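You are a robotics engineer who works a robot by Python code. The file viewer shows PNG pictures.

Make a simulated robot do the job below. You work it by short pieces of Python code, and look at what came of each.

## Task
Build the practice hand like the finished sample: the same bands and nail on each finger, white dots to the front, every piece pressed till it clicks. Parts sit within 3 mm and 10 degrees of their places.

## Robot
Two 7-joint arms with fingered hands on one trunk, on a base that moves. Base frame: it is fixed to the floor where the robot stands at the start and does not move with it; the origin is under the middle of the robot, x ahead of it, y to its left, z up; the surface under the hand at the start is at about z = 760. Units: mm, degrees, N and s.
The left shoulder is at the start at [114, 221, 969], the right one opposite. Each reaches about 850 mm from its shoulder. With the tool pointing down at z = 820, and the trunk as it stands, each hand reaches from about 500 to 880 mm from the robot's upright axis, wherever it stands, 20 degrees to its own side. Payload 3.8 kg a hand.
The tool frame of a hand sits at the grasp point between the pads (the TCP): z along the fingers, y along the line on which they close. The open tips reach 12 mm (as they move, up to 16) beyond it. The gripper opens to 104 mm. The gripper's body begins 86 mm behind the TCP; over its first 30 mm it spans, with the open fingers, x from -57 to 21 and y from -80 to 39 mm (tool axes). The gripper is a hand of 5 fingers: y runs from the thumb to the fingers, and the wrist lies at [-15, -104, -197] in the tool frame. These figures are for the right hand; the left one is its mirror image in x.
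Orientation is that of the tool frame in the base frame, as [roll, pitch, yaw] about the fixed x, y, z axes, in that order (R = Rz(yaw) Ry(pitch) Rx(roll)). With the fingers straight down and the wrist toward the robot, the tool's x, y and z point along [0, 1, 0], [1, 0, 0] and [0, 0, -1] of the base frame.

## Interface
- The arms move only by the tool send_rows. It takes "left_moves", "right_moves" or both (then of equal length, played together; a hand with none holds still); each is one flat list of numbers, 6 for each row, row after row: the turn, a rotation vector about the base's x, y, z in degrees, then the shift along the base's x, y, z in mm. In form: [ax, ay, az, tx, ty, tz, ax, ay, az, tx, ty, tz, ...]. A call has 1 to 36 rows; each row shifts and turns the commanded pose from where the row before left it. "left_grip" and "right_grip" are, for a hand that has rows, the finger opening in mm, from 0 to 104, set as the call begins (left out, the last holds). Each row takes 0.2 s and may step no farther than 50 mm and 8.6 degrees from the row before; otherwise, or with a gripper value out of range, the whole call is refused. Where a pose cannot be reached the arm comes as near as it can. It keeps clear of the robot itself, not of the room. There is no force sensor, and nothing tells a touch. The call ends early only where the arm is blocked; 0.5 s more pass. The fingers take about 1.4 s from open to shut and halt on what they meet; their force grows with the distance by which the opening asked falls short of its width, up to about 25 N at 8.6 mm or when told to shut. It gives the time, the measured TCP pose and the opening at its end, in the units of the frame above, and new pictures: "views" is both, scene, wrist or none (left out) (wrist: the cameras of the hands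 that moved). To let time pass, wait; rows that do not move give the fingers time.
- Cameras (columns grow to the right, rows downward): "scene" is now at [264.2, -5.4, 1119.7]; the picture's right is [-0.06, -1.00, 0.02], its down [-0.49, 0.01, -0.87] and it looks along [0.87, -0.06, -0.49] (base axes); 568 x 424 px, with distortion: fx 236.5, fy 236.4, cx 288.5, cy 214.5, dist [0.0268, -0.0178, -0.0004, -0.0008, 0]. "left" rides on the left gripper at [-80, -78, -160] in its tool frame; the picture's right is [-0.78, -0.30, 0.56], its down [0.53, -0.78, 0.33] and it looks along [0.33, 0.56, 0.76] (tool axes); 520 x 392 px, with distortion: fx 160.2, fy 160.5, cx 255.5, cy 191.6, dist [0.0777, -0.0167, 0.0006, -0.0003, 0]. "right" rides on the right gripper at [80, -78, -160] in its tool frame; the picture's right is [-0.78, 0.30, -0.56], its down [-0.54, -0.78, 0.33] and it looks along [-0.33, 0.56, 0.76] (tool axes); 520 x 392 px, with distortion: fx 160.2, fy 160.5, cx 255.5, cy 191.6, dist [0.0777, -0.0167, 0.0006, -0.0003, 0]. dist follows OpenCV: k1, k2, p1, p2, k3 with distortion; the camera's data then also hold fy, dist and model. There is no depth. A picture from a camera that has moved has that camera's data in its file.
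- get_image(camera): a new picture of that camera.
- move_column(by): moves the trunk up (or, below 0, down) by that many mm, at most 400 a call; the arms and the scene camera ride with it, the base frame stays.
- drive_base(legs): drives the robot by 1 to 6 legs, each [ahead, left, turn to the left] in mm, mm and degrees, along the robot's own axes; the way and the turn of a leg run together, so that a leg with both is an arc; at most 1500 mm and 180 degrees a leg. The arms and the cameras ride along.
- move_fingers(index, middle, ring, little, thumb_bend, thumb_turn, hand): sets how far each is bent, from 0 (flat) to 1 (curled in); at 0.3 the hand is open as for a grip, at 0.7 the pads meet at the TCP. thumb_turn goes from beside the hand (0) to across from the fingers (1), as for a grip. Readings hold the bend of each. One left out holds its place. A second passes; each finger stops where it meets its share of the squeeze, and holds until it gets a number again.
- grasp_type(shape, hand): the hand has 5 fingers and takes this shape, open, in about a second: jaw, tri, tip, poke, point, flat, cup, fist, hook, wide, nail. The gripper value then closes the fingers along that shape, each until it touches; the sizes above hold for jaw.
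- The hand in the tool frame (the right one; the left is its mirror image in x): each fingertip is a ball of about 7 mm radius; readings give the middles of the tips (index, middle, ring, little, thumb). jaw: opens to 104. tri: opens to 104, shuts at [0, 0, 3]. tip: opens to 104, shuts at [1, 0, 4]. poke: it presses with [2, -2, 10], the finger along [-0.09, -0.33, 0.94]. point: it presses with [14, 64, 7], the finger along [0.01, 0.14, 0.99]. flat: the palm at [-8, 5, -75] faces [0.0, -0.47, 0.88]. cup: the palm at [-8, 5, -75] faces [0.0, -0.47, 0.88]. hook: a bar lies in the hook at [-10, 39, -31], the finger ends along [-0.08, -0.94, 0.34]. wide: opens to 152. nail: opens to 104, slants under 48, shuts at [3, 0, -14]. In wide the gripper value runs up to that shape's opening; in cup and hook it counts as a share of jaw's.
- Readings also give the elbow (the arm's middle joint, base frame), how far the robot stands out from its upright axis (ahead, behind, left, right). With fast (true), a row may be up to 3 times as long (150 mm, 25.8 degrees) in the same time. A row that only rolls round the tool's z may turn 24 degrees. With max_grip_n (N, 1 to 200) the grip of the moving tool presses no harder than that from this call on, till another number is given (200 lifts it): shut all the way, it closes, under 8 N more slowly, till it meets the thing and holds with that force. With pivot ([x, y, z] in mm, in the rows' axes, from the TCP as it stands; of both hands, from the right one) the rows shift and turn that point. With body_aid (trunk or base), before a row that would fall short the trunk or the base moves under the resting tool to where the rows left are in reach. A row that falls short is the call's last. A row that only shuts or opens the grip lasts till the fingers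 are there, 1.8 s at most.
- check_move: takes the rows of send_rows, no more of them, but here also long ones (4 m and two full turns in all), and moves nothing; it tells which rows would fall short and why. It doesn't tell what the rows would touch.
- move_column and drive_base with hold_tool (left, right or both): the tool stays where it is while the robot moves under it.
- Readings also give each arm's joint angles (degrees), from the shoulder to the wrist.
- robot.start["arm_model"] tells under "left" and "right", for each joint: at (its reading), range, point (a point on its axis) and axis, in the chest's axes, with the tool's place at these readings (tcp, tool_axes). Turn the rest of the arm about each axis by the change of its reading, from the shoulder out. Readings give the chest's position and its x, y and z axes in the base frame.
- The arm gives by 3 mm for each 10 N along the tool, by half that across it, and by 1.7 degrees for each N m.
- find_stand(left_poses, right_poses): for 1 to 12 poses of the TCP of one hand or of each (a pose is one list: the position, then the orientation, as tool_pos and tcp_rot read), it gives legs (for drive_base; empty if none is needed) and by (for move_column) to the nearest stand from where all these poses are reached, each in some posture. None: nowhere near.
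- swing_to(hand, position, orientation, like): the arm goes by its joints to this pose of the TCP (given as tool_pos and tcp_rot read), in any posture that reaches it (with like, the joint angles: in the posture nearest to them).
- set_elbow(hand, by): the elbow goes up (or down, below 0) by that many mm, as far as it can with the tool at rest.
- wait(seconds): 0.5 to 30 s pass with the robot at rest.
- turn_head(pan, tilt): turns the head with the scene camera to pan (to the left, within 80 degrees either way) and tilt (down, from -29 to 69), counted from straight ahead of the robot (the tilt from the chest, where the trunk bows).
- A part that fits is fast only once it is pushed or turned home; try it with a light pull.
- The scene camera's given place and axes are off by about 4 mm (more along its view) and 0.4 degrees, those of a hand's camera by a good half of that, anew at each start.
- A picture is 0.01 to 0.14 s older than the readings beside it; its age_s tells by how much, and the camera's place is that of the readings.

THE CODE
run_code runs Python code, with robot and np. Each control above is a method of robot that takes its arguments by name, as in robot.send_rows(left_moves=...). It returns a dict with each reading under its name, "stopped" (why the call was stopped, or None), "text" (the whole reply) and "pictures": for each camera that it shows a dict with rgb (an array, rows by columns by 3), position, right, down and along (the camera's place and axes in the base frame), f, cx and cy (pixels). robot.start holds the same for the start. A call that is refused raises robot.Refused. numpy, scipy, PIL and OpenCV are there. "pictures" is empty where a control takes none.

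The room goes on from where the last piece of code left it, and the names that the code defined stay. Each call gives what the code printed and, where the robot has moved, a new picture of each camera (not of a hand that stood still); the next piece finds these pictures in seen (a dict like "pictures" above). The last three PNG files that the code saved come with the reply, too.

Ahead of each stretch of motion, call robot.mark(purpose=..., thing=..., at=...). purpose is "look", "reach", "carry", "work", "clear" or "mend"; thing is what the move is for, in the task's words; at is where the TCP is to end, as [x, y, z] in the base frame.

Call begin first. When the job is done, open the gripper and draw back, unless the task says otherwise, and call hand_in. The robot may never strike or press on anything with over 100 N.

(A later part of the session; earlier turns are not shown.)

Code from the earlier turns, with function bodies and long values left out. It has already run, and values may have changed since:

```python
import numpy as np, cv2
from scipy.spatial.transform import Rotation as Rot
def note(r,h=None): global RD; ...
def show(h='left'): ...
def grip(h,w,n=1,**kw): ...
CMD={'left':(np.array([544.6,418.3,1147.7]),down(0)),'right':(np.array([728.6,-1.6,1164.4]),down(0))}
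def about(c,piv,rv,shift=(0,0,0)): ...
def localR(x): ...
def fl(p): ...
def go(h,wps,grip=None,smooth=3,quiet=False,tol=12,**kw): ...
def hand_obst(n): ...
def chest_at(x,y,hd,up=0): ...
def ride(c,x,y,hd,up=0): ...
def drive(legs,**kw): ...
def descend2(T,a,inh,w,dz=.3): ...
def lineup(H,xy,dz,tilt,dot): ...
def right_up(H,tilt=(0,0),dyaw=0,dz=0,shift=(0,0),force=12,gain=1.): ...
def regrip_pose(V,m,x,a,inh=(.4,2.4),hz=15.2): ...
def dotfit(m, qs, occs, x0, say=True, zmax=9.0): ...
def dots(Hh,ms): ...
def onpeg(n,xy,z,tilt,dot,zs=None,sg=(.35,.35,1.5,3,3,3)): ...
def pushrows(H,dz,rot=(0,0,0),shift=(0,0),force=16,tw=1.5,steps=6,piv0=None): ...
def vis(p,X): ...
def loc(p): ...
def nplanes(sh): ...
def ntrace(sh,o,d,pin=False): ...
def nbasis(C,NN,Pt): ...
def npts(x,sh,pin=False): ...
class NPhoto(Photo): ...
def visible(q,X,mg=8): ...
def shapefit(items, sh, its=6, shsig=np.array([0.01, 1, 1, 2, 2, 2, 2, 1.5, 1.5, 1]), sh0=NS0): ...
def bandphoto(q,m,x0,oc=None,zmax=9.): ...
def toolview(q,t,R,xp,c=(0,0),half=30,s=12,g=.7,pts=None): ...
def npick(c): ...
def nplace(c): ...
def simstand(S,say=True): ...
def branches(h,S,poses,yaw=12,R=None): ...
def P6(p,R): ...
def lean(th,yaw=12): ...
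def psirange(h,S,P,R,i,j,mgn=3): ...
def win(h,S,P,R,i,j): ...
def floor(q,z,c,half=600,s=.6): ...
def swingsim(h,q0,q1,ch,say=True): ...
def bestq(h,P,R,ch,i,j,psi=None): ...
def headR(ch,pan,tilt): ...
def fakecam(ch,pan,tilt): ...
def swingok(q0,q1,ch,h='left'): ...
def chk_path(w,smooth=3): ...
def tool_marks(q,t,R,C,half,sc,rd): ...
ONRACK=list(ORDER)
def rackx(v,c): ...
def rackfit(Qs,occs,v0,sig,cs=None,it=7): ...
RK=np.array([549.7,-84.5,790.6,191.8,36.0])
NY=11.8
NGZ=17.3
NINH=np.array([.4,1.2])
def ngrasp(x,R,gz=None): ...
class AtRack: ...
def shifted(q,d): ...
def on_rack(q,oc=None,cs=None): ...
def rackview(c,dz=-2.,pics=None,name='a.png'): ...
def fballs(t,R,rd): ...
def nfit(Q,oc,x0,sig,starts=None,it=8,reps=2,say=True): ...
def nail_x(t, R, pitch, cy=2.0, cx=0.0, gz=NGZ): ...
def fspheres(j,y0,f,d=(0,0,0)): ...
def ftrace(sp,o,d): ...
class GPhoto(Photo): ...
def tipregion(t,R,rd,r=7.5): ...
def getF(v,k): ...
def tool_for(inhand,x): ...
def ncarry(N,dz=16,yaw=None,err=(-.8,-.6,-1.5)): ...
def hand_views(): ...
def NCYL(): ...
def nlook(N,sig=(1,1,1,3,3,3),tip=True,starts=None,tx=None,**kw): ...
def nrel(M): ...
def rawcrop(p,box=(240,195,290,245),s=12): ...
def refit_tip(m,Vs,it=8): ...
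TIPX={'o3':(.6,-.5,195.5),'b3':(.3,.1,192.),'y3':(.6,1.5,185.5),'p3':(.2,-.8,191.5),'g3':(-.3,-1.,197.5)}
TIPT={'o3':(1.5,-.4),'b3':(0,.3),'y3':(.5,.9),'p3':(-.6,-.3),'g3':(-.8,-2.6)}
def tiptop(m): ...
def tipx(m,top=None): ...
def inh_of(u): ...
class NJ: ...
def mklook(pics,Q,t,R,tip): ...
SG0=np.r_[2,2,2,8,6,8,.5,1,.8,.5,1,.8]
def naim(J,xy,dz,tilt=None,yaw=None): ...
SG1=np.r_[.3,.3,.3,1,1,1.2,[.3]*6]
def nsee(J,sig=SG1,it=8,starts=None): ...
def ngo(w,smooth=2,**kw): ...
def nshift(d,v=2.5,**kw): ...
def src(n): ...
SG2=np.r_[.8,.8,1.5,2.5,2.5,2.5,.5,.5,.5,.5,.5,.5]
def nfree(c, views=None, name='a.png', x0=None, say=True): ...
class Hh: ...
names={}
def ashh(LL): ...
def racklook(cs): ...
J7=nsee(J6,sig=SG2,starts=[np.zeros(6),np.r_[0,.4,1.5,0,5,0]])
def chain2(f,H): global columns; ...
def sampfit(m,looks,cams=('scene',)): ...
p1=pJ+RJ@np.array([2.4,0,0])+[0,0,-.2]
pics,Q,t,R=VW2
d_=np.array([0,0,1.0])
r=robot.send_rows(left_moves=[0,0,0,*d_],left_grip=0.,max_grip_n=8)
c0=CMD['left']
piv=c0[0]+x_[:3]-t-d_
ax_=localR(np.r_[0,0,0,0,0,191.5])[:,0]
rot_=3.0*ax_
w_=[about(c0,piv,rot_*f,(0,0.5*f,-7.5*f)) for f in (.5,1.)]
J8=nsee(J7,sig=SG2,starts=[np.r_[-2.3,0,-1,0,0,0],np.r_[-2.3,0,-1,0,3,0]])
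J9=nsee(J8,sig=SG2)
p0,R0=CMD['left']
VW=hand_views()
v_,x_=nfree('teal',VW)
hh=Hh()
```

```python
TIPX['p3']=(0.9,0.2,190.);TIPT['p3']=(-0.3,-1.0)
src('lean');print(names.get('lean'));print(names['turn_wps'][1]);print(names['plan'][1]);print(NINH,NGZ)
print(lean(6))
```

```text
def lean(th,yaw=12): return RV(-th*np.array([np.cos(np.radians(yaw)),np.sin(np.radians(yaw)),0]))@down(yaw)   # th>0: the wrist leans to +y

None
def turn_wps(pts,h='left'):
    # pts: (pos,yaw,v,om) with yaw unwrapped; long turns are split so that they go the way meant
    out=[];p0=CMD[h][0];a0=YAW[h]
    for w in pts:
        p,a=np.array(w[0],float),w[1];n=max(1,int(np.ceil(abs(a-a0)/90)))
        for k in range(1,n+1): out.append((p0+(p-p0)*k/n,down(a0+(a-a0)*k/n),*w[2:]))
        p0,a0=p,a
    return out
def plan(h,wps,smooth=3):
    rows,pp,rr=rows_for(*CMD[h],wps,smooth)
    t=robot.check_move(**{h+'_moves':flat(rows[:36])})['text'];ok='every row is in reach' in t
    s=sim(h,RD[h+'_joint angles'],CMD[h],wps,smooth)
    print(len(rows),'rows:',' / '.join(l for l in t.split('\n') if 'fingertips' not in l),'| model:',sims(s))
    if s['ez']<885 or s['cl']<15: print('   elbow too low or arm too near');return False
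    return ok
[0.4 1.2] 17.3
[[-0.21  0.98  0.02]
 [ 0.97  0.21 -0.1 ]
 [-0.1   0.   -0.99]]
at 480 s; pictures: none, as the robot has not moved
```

```python
c_='white';RW=lean(6,NY);g_=ngrasp(rackx(RK,c_),RW)+[1.0,1.6,1.3];print(g_)
robot.mark(purpose="reach",thing="white nail",at=fl(g_))
Rm=Rot.from_matrix([CMD['left'][1],RW]).mean([.6,.4]).as_matrix()
ngo([(np.array([528,85,1035]),Rm,40),(g_+[-3,12,75],RW,48),(g_+[0,0,18],RW,18)],smooth=3)
RV1=rackview(c_)
```

```text
[534.76 -49.86 809.24]
12 rows: every row is in reach | model: arm clearance 116, ik err 0.3, lowest elbow 1028, margin 17, max step 6, q end [127.  25. -90. 124.  67. -89. 103.] elbow [ 386.  291. 1028.]
left t 482.4 pos [533.8 -49.8 826.1] yaw 11.8 err [-0.96  0.06 -1.14] rot [-0. -0. -0.] open 14.8 stopped None
   q [125.1, 25.0, -90.9, 123.5, 65.2, -89.1, 103.1] elbow [384.6, 288.5, 1031.3] chest [138.8, -76.9, 980.9]
   tips [[-0.4, 14.0, 4.0], [7.9, -4.0, -47.0], [25.2, -7.3, -56.1], [36.7, -7.8, -61.7], [0.1, -15.5, 2.6]] [0.63, 0.93, 0.95, 0.96, 0.64, 1.0]
    scene rack seen off by [0.61 0.02 1.15] [0.29 0.1  0.38] 3 0.64
   white way to the grasp (tool axes) [ 0.42  0.12 17.21] sd [0.06 0.09] cost 0.80 tool-reading [-0.42 -0.38 -1.  ]
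at 482 s; pictures: scene, left, a.png
```

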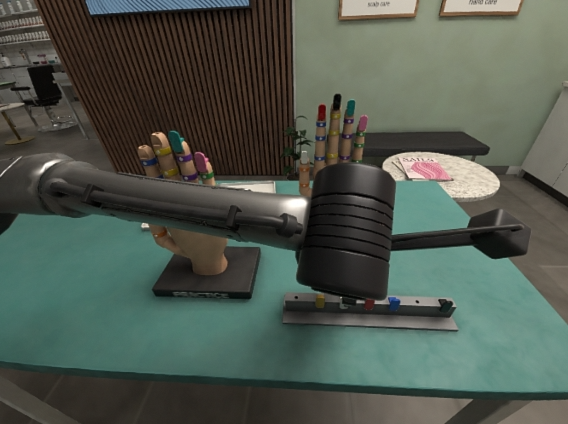

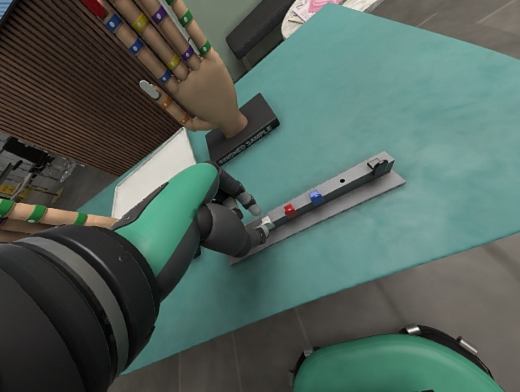

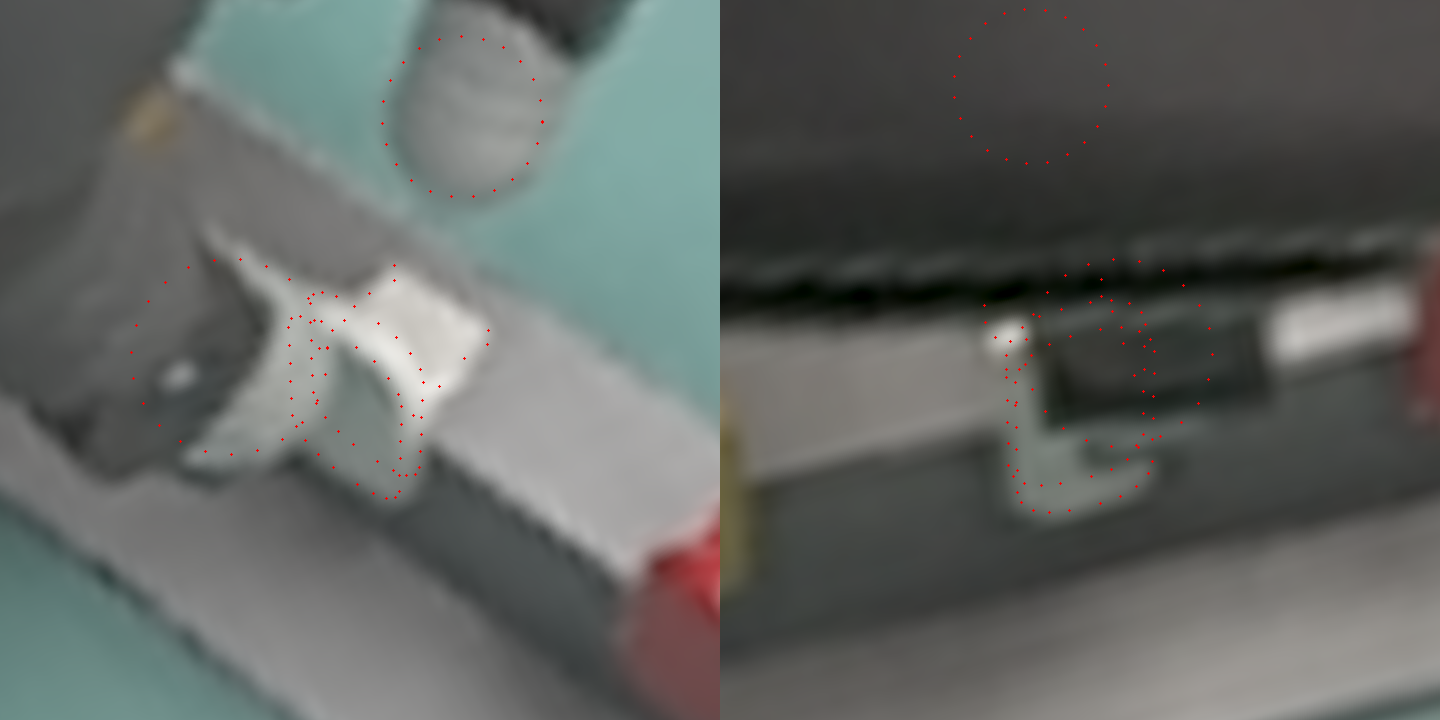

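```python
p0,R0=CMD['left'];d_=R0@(RV1['e']+[1.6,-.4,0])+[0,0,-.3];print(d_)
go('left',[(p0+[d_[0],d_[1],-8],R0,8),(p0+d_,R0,5)],smooth=2)
RV2=rackview(c_)
```

```text
[ -0.32   0.15 -17.62]
left t 483.8 pos [533.3 -49.6 809.9] yaw 11.8 err [-1.14  0.11  0.28] rot [-0. -0. -0.] open 14.8 stopped None
   q [124.0, 25.0, -93.3, 124.3, 62.8, -87.9, 104.7] elbow [384.5, 290.6, 1024.0] chest [137.9, -77.0, 982.0]
   tips [[-0.4, 14.0, 4.0], [7.9, -4.0, -47.0], [25.2, -7.3, -56.1], [36.7, -7.8, -61.7], [0.1, -15.5, 2.6]] [0.63, 0.93, 0.95, 0.96, 0.64, 1.0]
    scene rack seen off by [0.66 0.01 2.36] [0.38 0.15 0.5 ] 3 0.22
   white way to the grasp (tool axes) [-1.82  1.43  1.16] sd [0.04 0.1 ] cost 1.06 tool-reading [-1.34 -0.27 -1.  ]
at 484 s; pictures: scene, left, a.png
```

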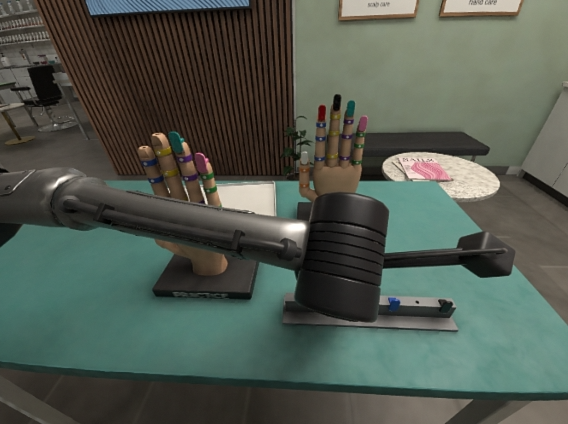

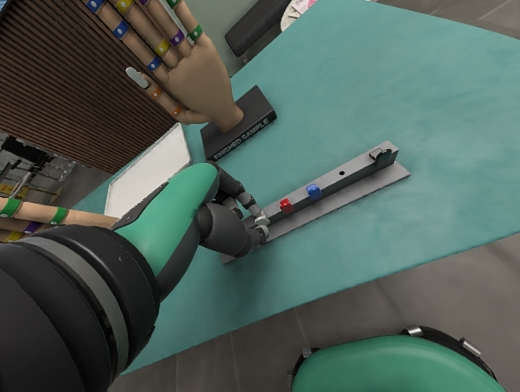

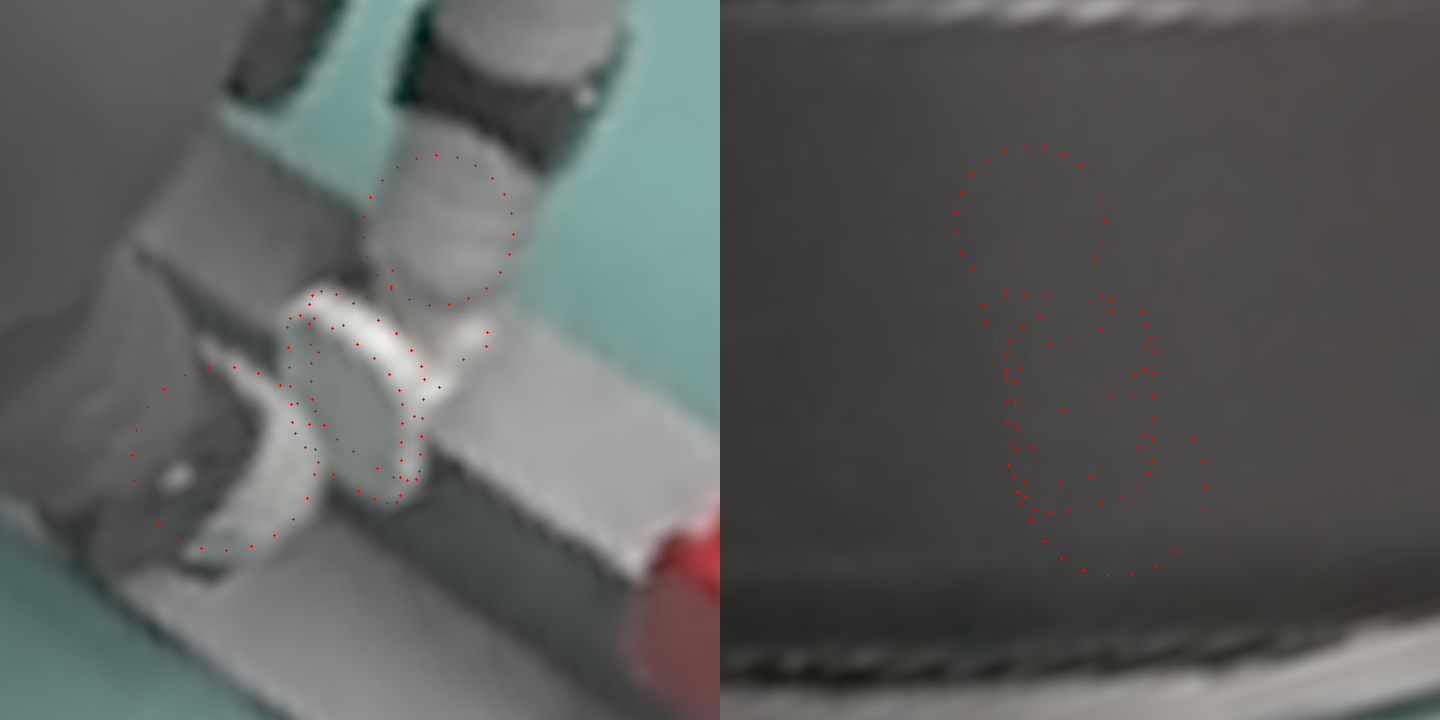

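```python
p0,R0=CMD['left'];d_=R0@np.array([-.4,0.9,0.5])
r=robot.send_rows(left_moves=[0,0,0,*d_],left_grip=0.,max_grip_n=8);CMD['left']=(p0+d_,R0);note(r,'left');show()
assert r['left_opening']<5
robot.mark(purpose="carry",thing="white nail",at=fl(tiptop('o3')+[-11,-1,17]))
p0,R0=CMD['left']
go('left',[(p0+[0,0,1],R0,.5),(p0+[0,0,9],R0,3),(p0+[0,0,39],R0,12)],smooth=2)
ONRACK.remove('white')
L1,y0_=racklook(['yellow','red','blue'])
U0=np.r_[0,7.,18,13,5,2,-1.,0,-1,0,1.5,-.5]
N1=NJ(c_,[L1],U0,SG0,y0_,starts=[np.zeros(6),np.r_[0,0,0,0,-10,0],np.r_[0,0,0,-10,0,-4]]);N1.pic(plain=True)
```

```text
left t 484.4 pos [534.9 -51.6 809.3] yaw 11.8 err [-0.51 -1.63  0.14] rot [ 0.02 -0.1   0.01] open 0.2 stopped None
   q [123.9, 24.8, -93.3, 123.8, 62.7, -87.7, 104.5] elbow [386.8, 290.3, 1025.1] chest [137.4, -77.0, 982.2]
   tips [[-0.1, 9.1, 4.5], [7.9, -4.0, -47.0], [25.2, -7.3, -56.1], [36.7, -7.8, -61.7], [0.0, -9.4, 3.2]] [0.64, 0.93, 0.95, 0.96, 0.69, 1.0]
left t 486.5 pos [536.3 -50.  847.3] yaw 11.8 err [ 0.89 -0.03 -0.86] rot [-0. -0. -0.] open 0.2 stopped None
   q [126.3, 25.0, -88.7, 122.4, 67.7, -90.2, 101.5] elbow [381.5, 288.7, 1039.3] chest [137.4, -77.1, 982.2]
   tips [[-0.9, 5.1, 4.1], [8.1, -3.3, -57.4], [25.0, -3.8, -66.5], [36.8, -5.1, -70.6], [-0.2, -8.3, 3.1]] [0.67, 1.0, 1.0, 1.0, 0.69, 1.0]
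    scene rack seen off by [0.35 0.13 1.65] [0.19 0.07 0.25] 3 0.59
   tool-reading [-1.48  0.17 -0.64]
       [ 0.3   7.17 18.64  9.54 -5.13 -1.62] 1132
       [ 0.53  7.48 19.92  6.87 -4.39 -2.88] 1157
       [ 0.57  7.6  19.98  3.1  -2.4  -4.15] 1150
white in hand [ 0.3   7.17 18.64] pitch roll yaw [ 9.54 -5.13 -1.62] sd [0.13 0.12 0.21 0.66 0.55 0.75] fingers [-1.53  0.26 -0.73  0.07  0.96 -0.4 ] shift [ 0.37 -1.19  0.09] cost 1.09
at 487 s; pictures: scene, left, a.png
```

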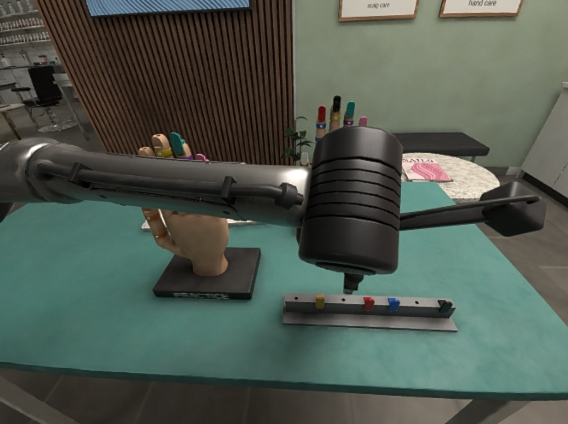

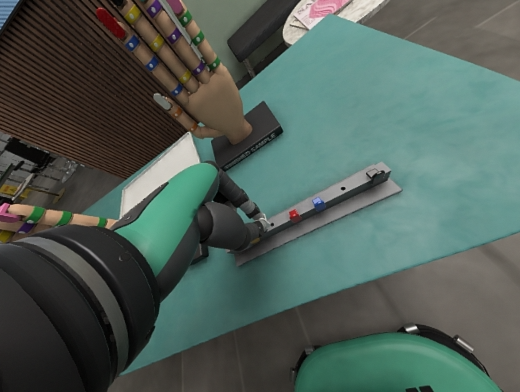

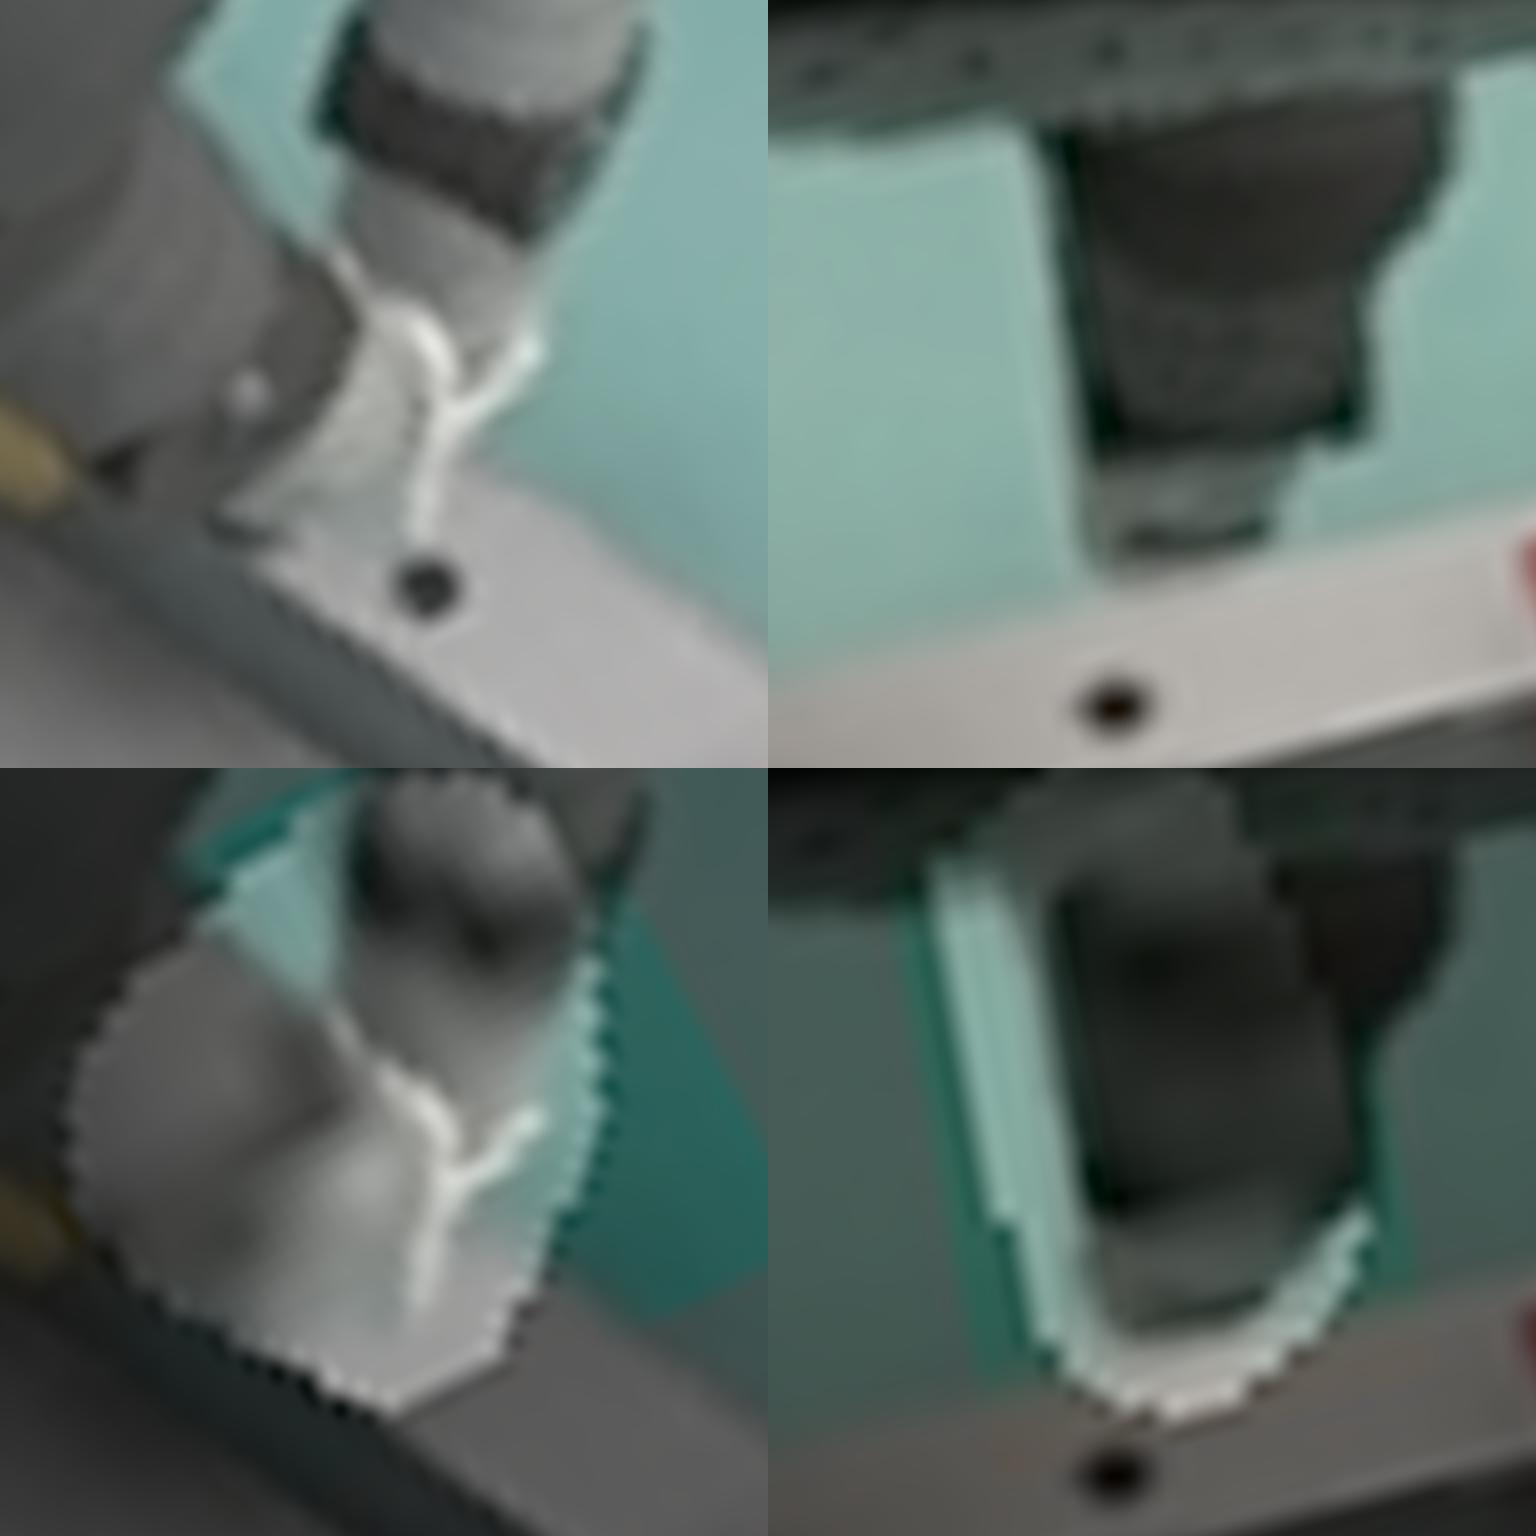

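```python
ncarry(N1,18,194.5,err=(-.2,-.6,-2.6))
L2=mklook(*hand_views(),True)
J=NJ(c_,[L1,L2],N1.u,SG0,y0_,starts=[np.zeros(6),np.r_[0,0,-1.5,0,0,3]]);J.pic(plain=True)
```

```text
14 rows: every row is in reach | model: arm clearance 122, ik err 0.2, lowest elbow 997, margin 3, max step 10, q end [129.  79. -76. 127.  76. -82.  57.] elbow [ 164.  437. 1000.]
left t 489.8 pos [541.  259.3 956.8] yaw 17.2 err [ 0.13 -0.42 -0.05] rot [-0.15 -0.1   0.19] open 0.2 stopped None
   q [123.6, 78.6, -71.5, 127.5, 74.7, -82.5, 57.0] elbow [167.1, 439.8, 996.9] chest [136.2, -77.4, 986.6]
   tips [[-1.9, 4.2, 4.4], [8.1, -3.3, -57.4], [25.0, -3.8, -66.5], [36.8, -5.1, -70.6], [0.0, -7.8, 1.6]] [0.67, 1.0, 1.0, 1.0, 0.69, 1.0]
   tool-cmd [-0.87 -0.9  -2.84] tool-reading [-1.   -0.48 -2.79]
       [-0.03  7.74 18.23  9.36 -5.62 -4.85] 2922
       [-0.24  7.28 17.73 11.95 -5.1  -3.46] 2905
white in hand [-0.24  7.28 17.73] pitch roll yaw [11.95 -5.1  -3.46] sd [0.09 0.1  0.14 0.44 0.37 0.51] fingers [-1.71  0.42 -1.9  -0.15  0.01 -0.24] shift [0.19 0.41 0.53] cost 0.96
    top off [ 0.43 -0.27 -1.18] | PIN END against hole [-1.27 -0.58] origin [-1.03 -0.49] dz 19.9 tilt [2.31 0.85] yaw 192.6
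at 490 s; pictures: scene, left, a.png
```

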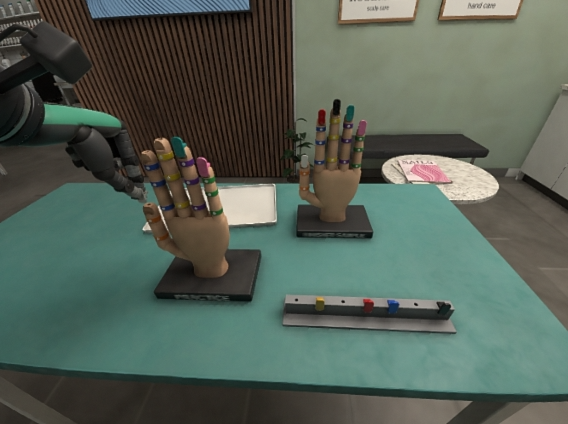

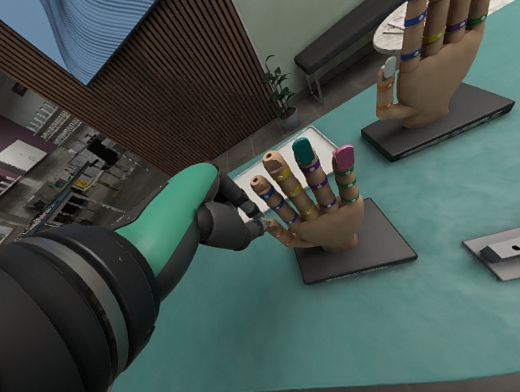

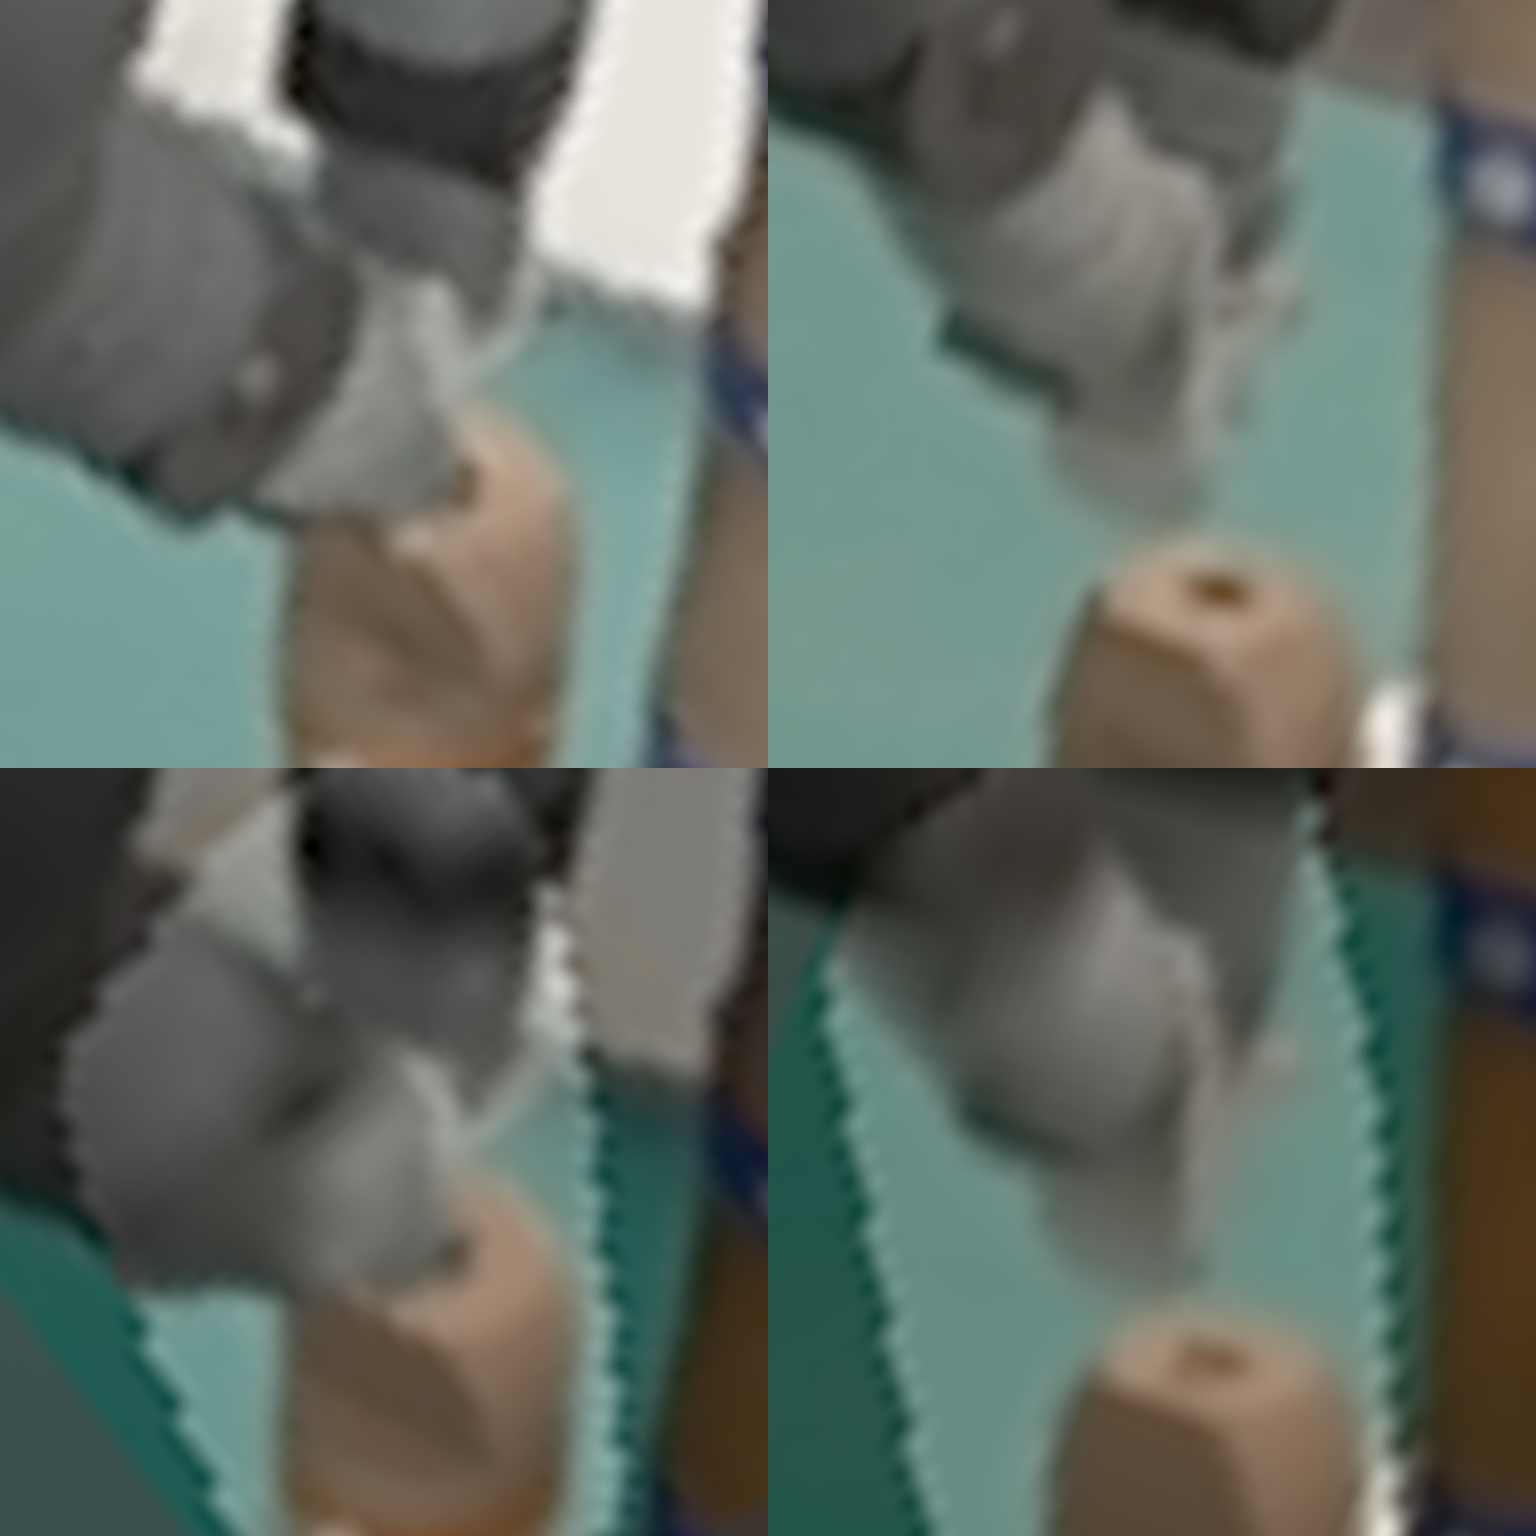

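```python
ngo([(*naim(J,(-.2,0.1),14,(1,0),194),3,2.5),(*naim(J,(0.1,0.1),8.5,(1,0),194),3,2.5)])
J2=nsee(J,sig=np.r_[np.array(SG1[:6])*1.5,SG1[6:]]);J2.pic(plain=True)
```

```text
6 rows: every row is in reach | model: arm clearance 142, ik err 0.1, lowest elbow 996, margin 14, max step 1, q end [122.  80. -73. 130.  71. -81.  60.] elbow [161. 438. 996.]
left t 491.1 pos [540.1 259.7 945. ] yaw 18.1 err [-1.26  0.47  0.23] rot [-0.16 -0.   -0.17] open 0.2 stopped None
   q [122.1, 79.6, -72.2, 130.0, 71.2, -81.3, 59.5] elbow [161.0, 440.5, 995.2] chest [136.3, -77.4, 986.6]
   tips [[-1.9, 4.2, 4.4], [8.1, -3.3, -57.4], [25.0, -3.8, -66.5], [36.8, -5.1, -70.6], [0.0, -7.8, 1.6]] [0.67, 1.0, 1.0, 1.0, 0.69, 1.0]
   tool-cmd [-0.94 -0.84 -2.48] tool-reading [ 0.32 -1.31 -2.71]
white in hand [-0.48  7.59 17.51] pitch roll yaw [12.42 -5.38 -3.19] sd [0.18 0.18 0.18 0.79 0.73 1.18] fingers [-2.09  0.87 -2.12 -0.01 -0.01 -0.07] shift [0.04 0.2  0.18] cost 0.93
    top off [ 0.33 -0.19 -1.06] | PIN END against hole [-0.01 -0.7 ] origin [ 0.15 -0.7 ] dz 8.6 tilt [ 1.53 -0.05] yaw 193.9
at 491 s; pictures: scene, left, a.png
```

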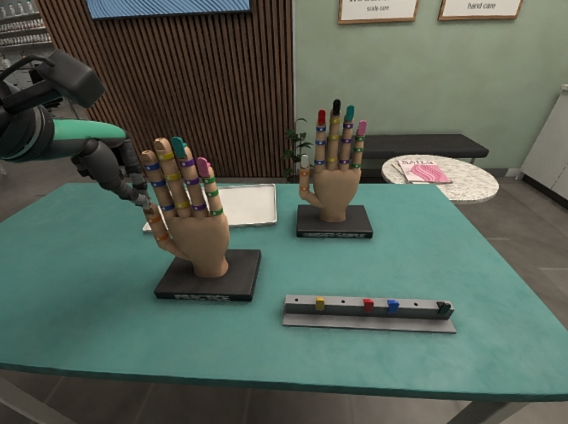

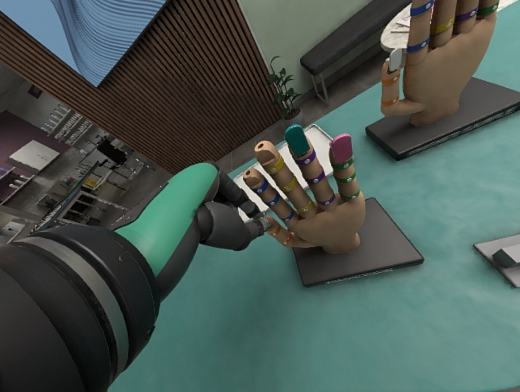

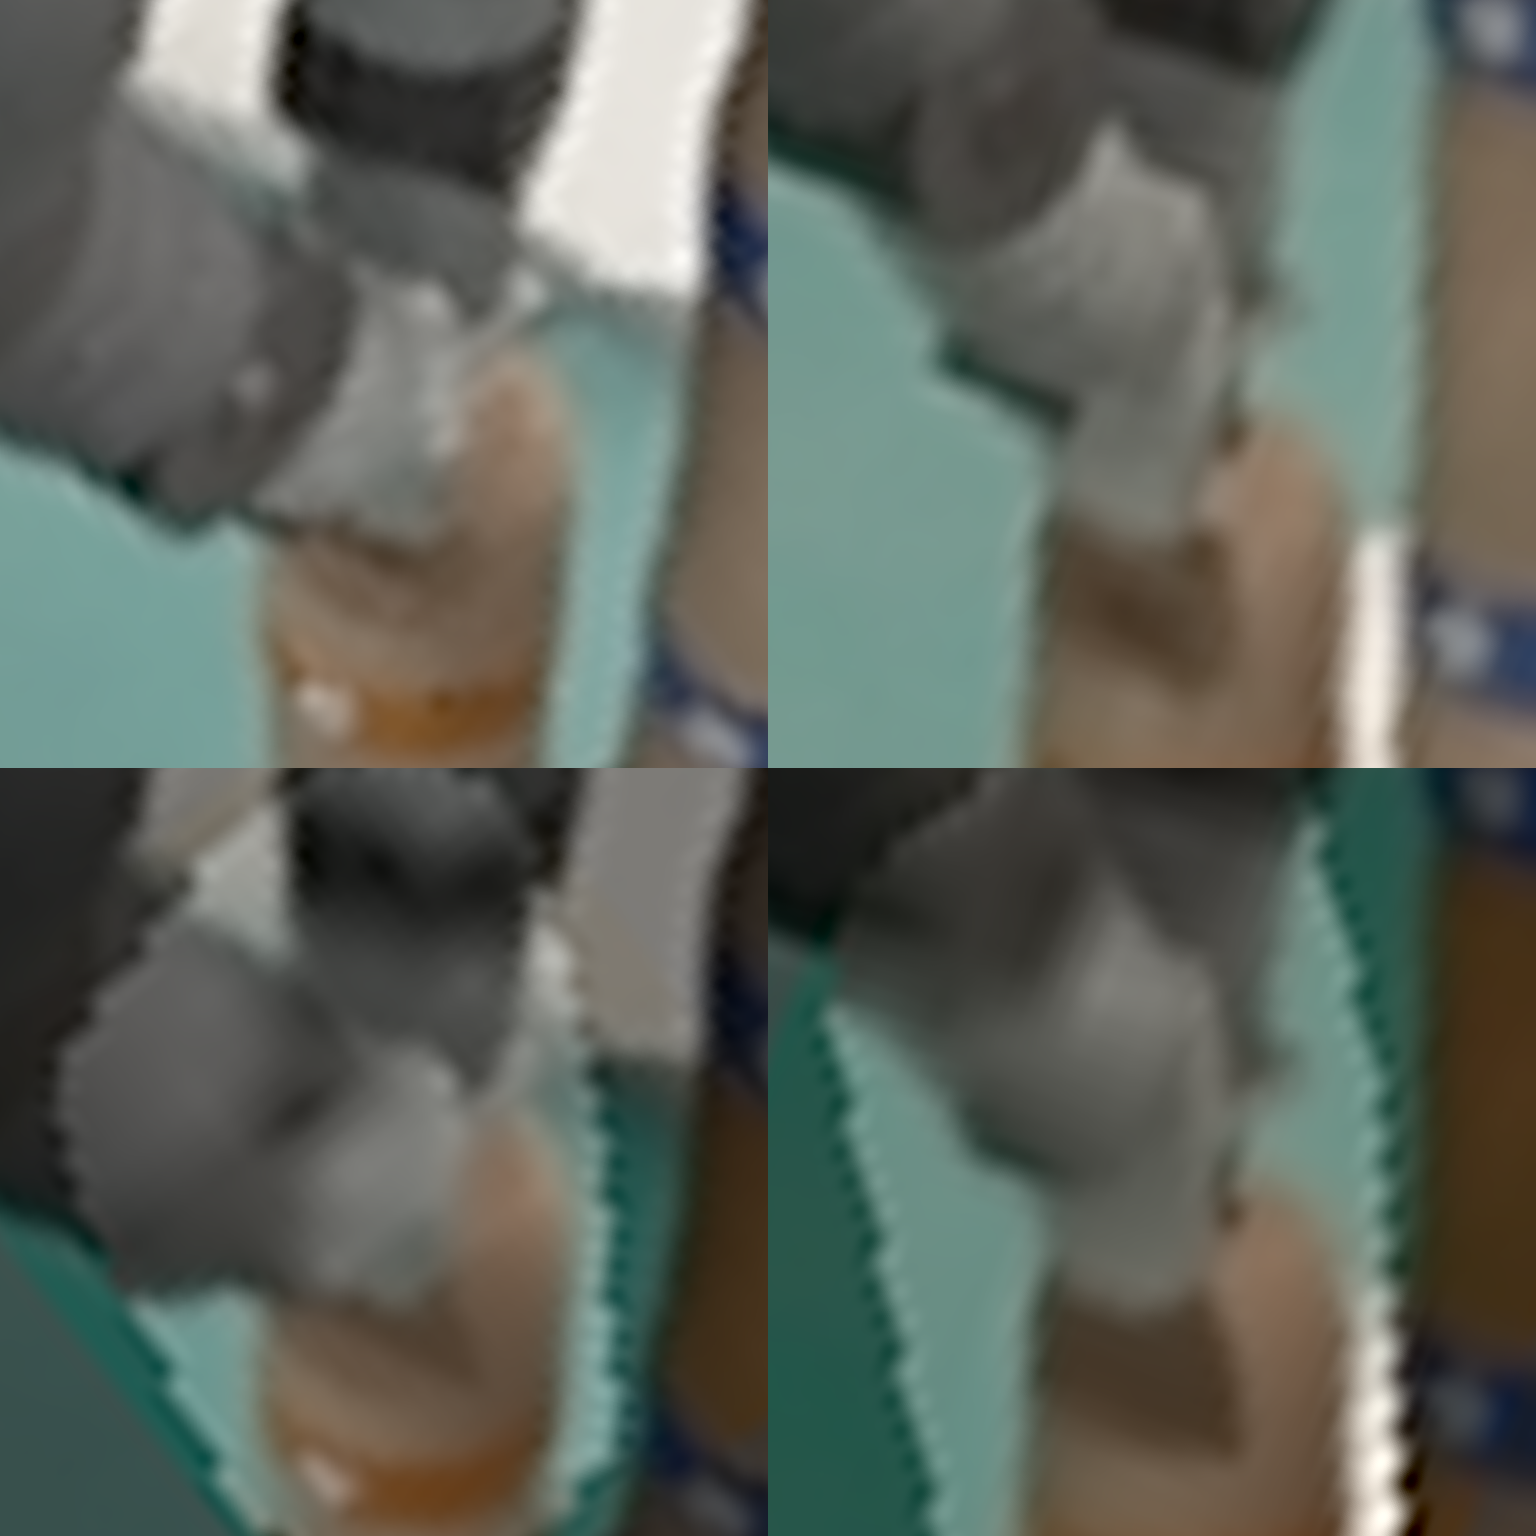

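```python
p0,R0=CMD['left']
go('left',[(p0+[0,.8,-1.5],R0,1.0),(p0+[0,.8,-5.0],R0,1.7)],smooth=1)
J3=nsee(J2,sig=np.r_[np.array(SG1[:6])*2,SG1[6:]]);J3.pic(plain=True)
```

```text
left t 492.3 pos [541.8 259.7 939.1] yaw 18.1 err [ 0.44 -0.33 -0.67] rot [-0.16 -0.   -0.17] open 0.2 stopped None
   q [121.5, 80.1, -72.6, 130.5, 70.6, -80.5, 59.7] elbow [158.6, 439.5, 994.7] chest [136.2, -77.4, 986.6]
   tips [[-1.9, 4.2, 4.4], [8.1, -3.3, -57.4], [25.0, -3.8, -66.5], [36.8, -5.1, -70.6], [0.0, -7.8, 1.6]] [0.67, 1.0, 1.0, 1.0, 0.69, 1.0]
   tool-cmd [-0.59 -1.36 -2.79] tool-reading [-1.04 -1.03 -2.12]
white in hand [-0.61  7.3  17.08] pitch roll yaw [11.64 -5.28 -2.97] sd [0.19 0.21 0.22 0.94 0.84 1.21] fingers [-2.06  1.05 -2.16  0.01 -0.32 -0.33] shift [ 0.42  0.47 -0.22] cost 0.90
    top off [ 0.29 -0.42 -0.39] | PIN END against hole [ 0.12 -0.39] origin [ 0.2  -0.41] dz 3.0 tilt [ 0.79 -0.19] yaw 194.2
at 492 s; pictures: scene, left, a.png
```

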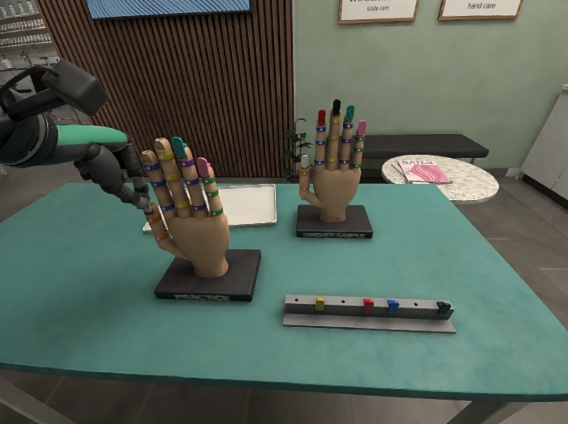

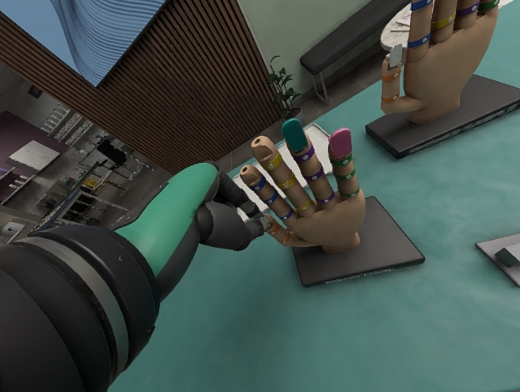

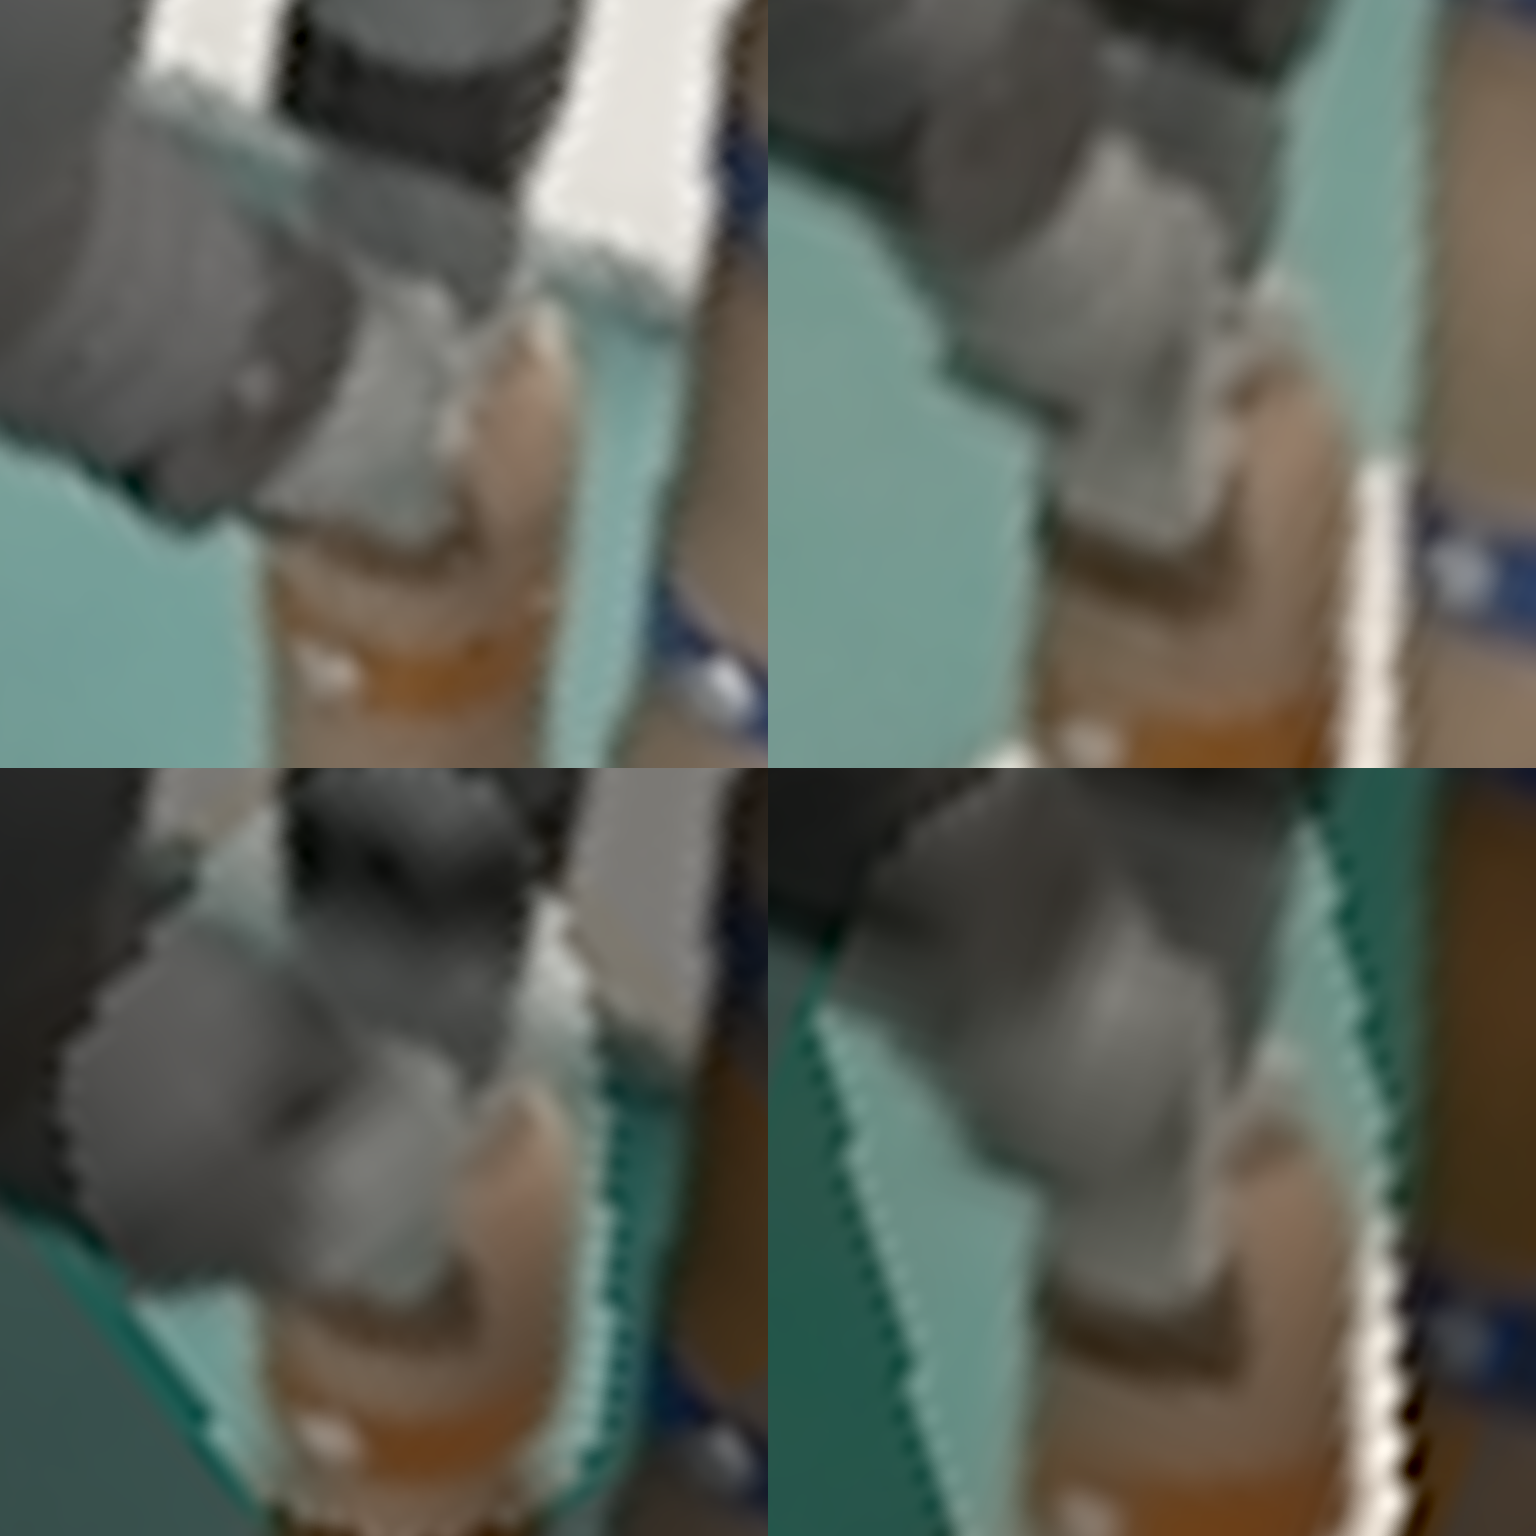

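```python
p0,R0=CMD['left'];robot.mark(purpose="work",thing="white nail",at=fl(p0+[0,0,-3]))
go('left',[(p0+[0,.4,-2.5],R0,1.3),(p0+[0.1,1.5,-8.2],R0,1.5)],smooth=1)
J4=nsee(J3,sig=SG2);J4.pic(plain=True)
```

```text
left t 493.6 pos [540.6 260.2 936.9] yaw 18.2 err [-0.86 -1.33  5.33] rot [-0.14 -0.41 -0.13] open 0.2 stopped None
   q [120.8, 80.9, -72.7, 131.0, 70.0, -79.5, 59.7] elbow [152.0, 438.8, 992.6] chest [135.2, -77.9, 986.2]
   tips [[-1.9, 4.2, 4.4], [8.1, -3.3, -57.4], [25.0, -3.8, -66.5], [36.8, -5.1, -70.6], [0.0, -7.8, 1.6]] [0.67, 1.0, 1.0, 1.0, 0.69, 1.0]
   tool-cmd [-1.57 -1.5   2.87] tool-reading [-0.71 -0.17 -2.45]
white in hand [-0.99  7.01 16.71] pitch roll yaw [11.1  -7.24 -2.27] sd [0.21 0.18 0.22 0.96 0.93 1.3 ] fingers [-1.82  1.15 -1.98 -0.1  -0.74  0.38] shift [ 0.31  0.71 -0.44] cost 0.96
    top off [-0.1  -0.19 -0.46] | PIN END against hole [-0.44  0.53] origin [-0.4   0.29] dz 1.0 tilt [ 0.4  -2.25] yaw 194.9
at 494 s; pictures: scene, a.png
```

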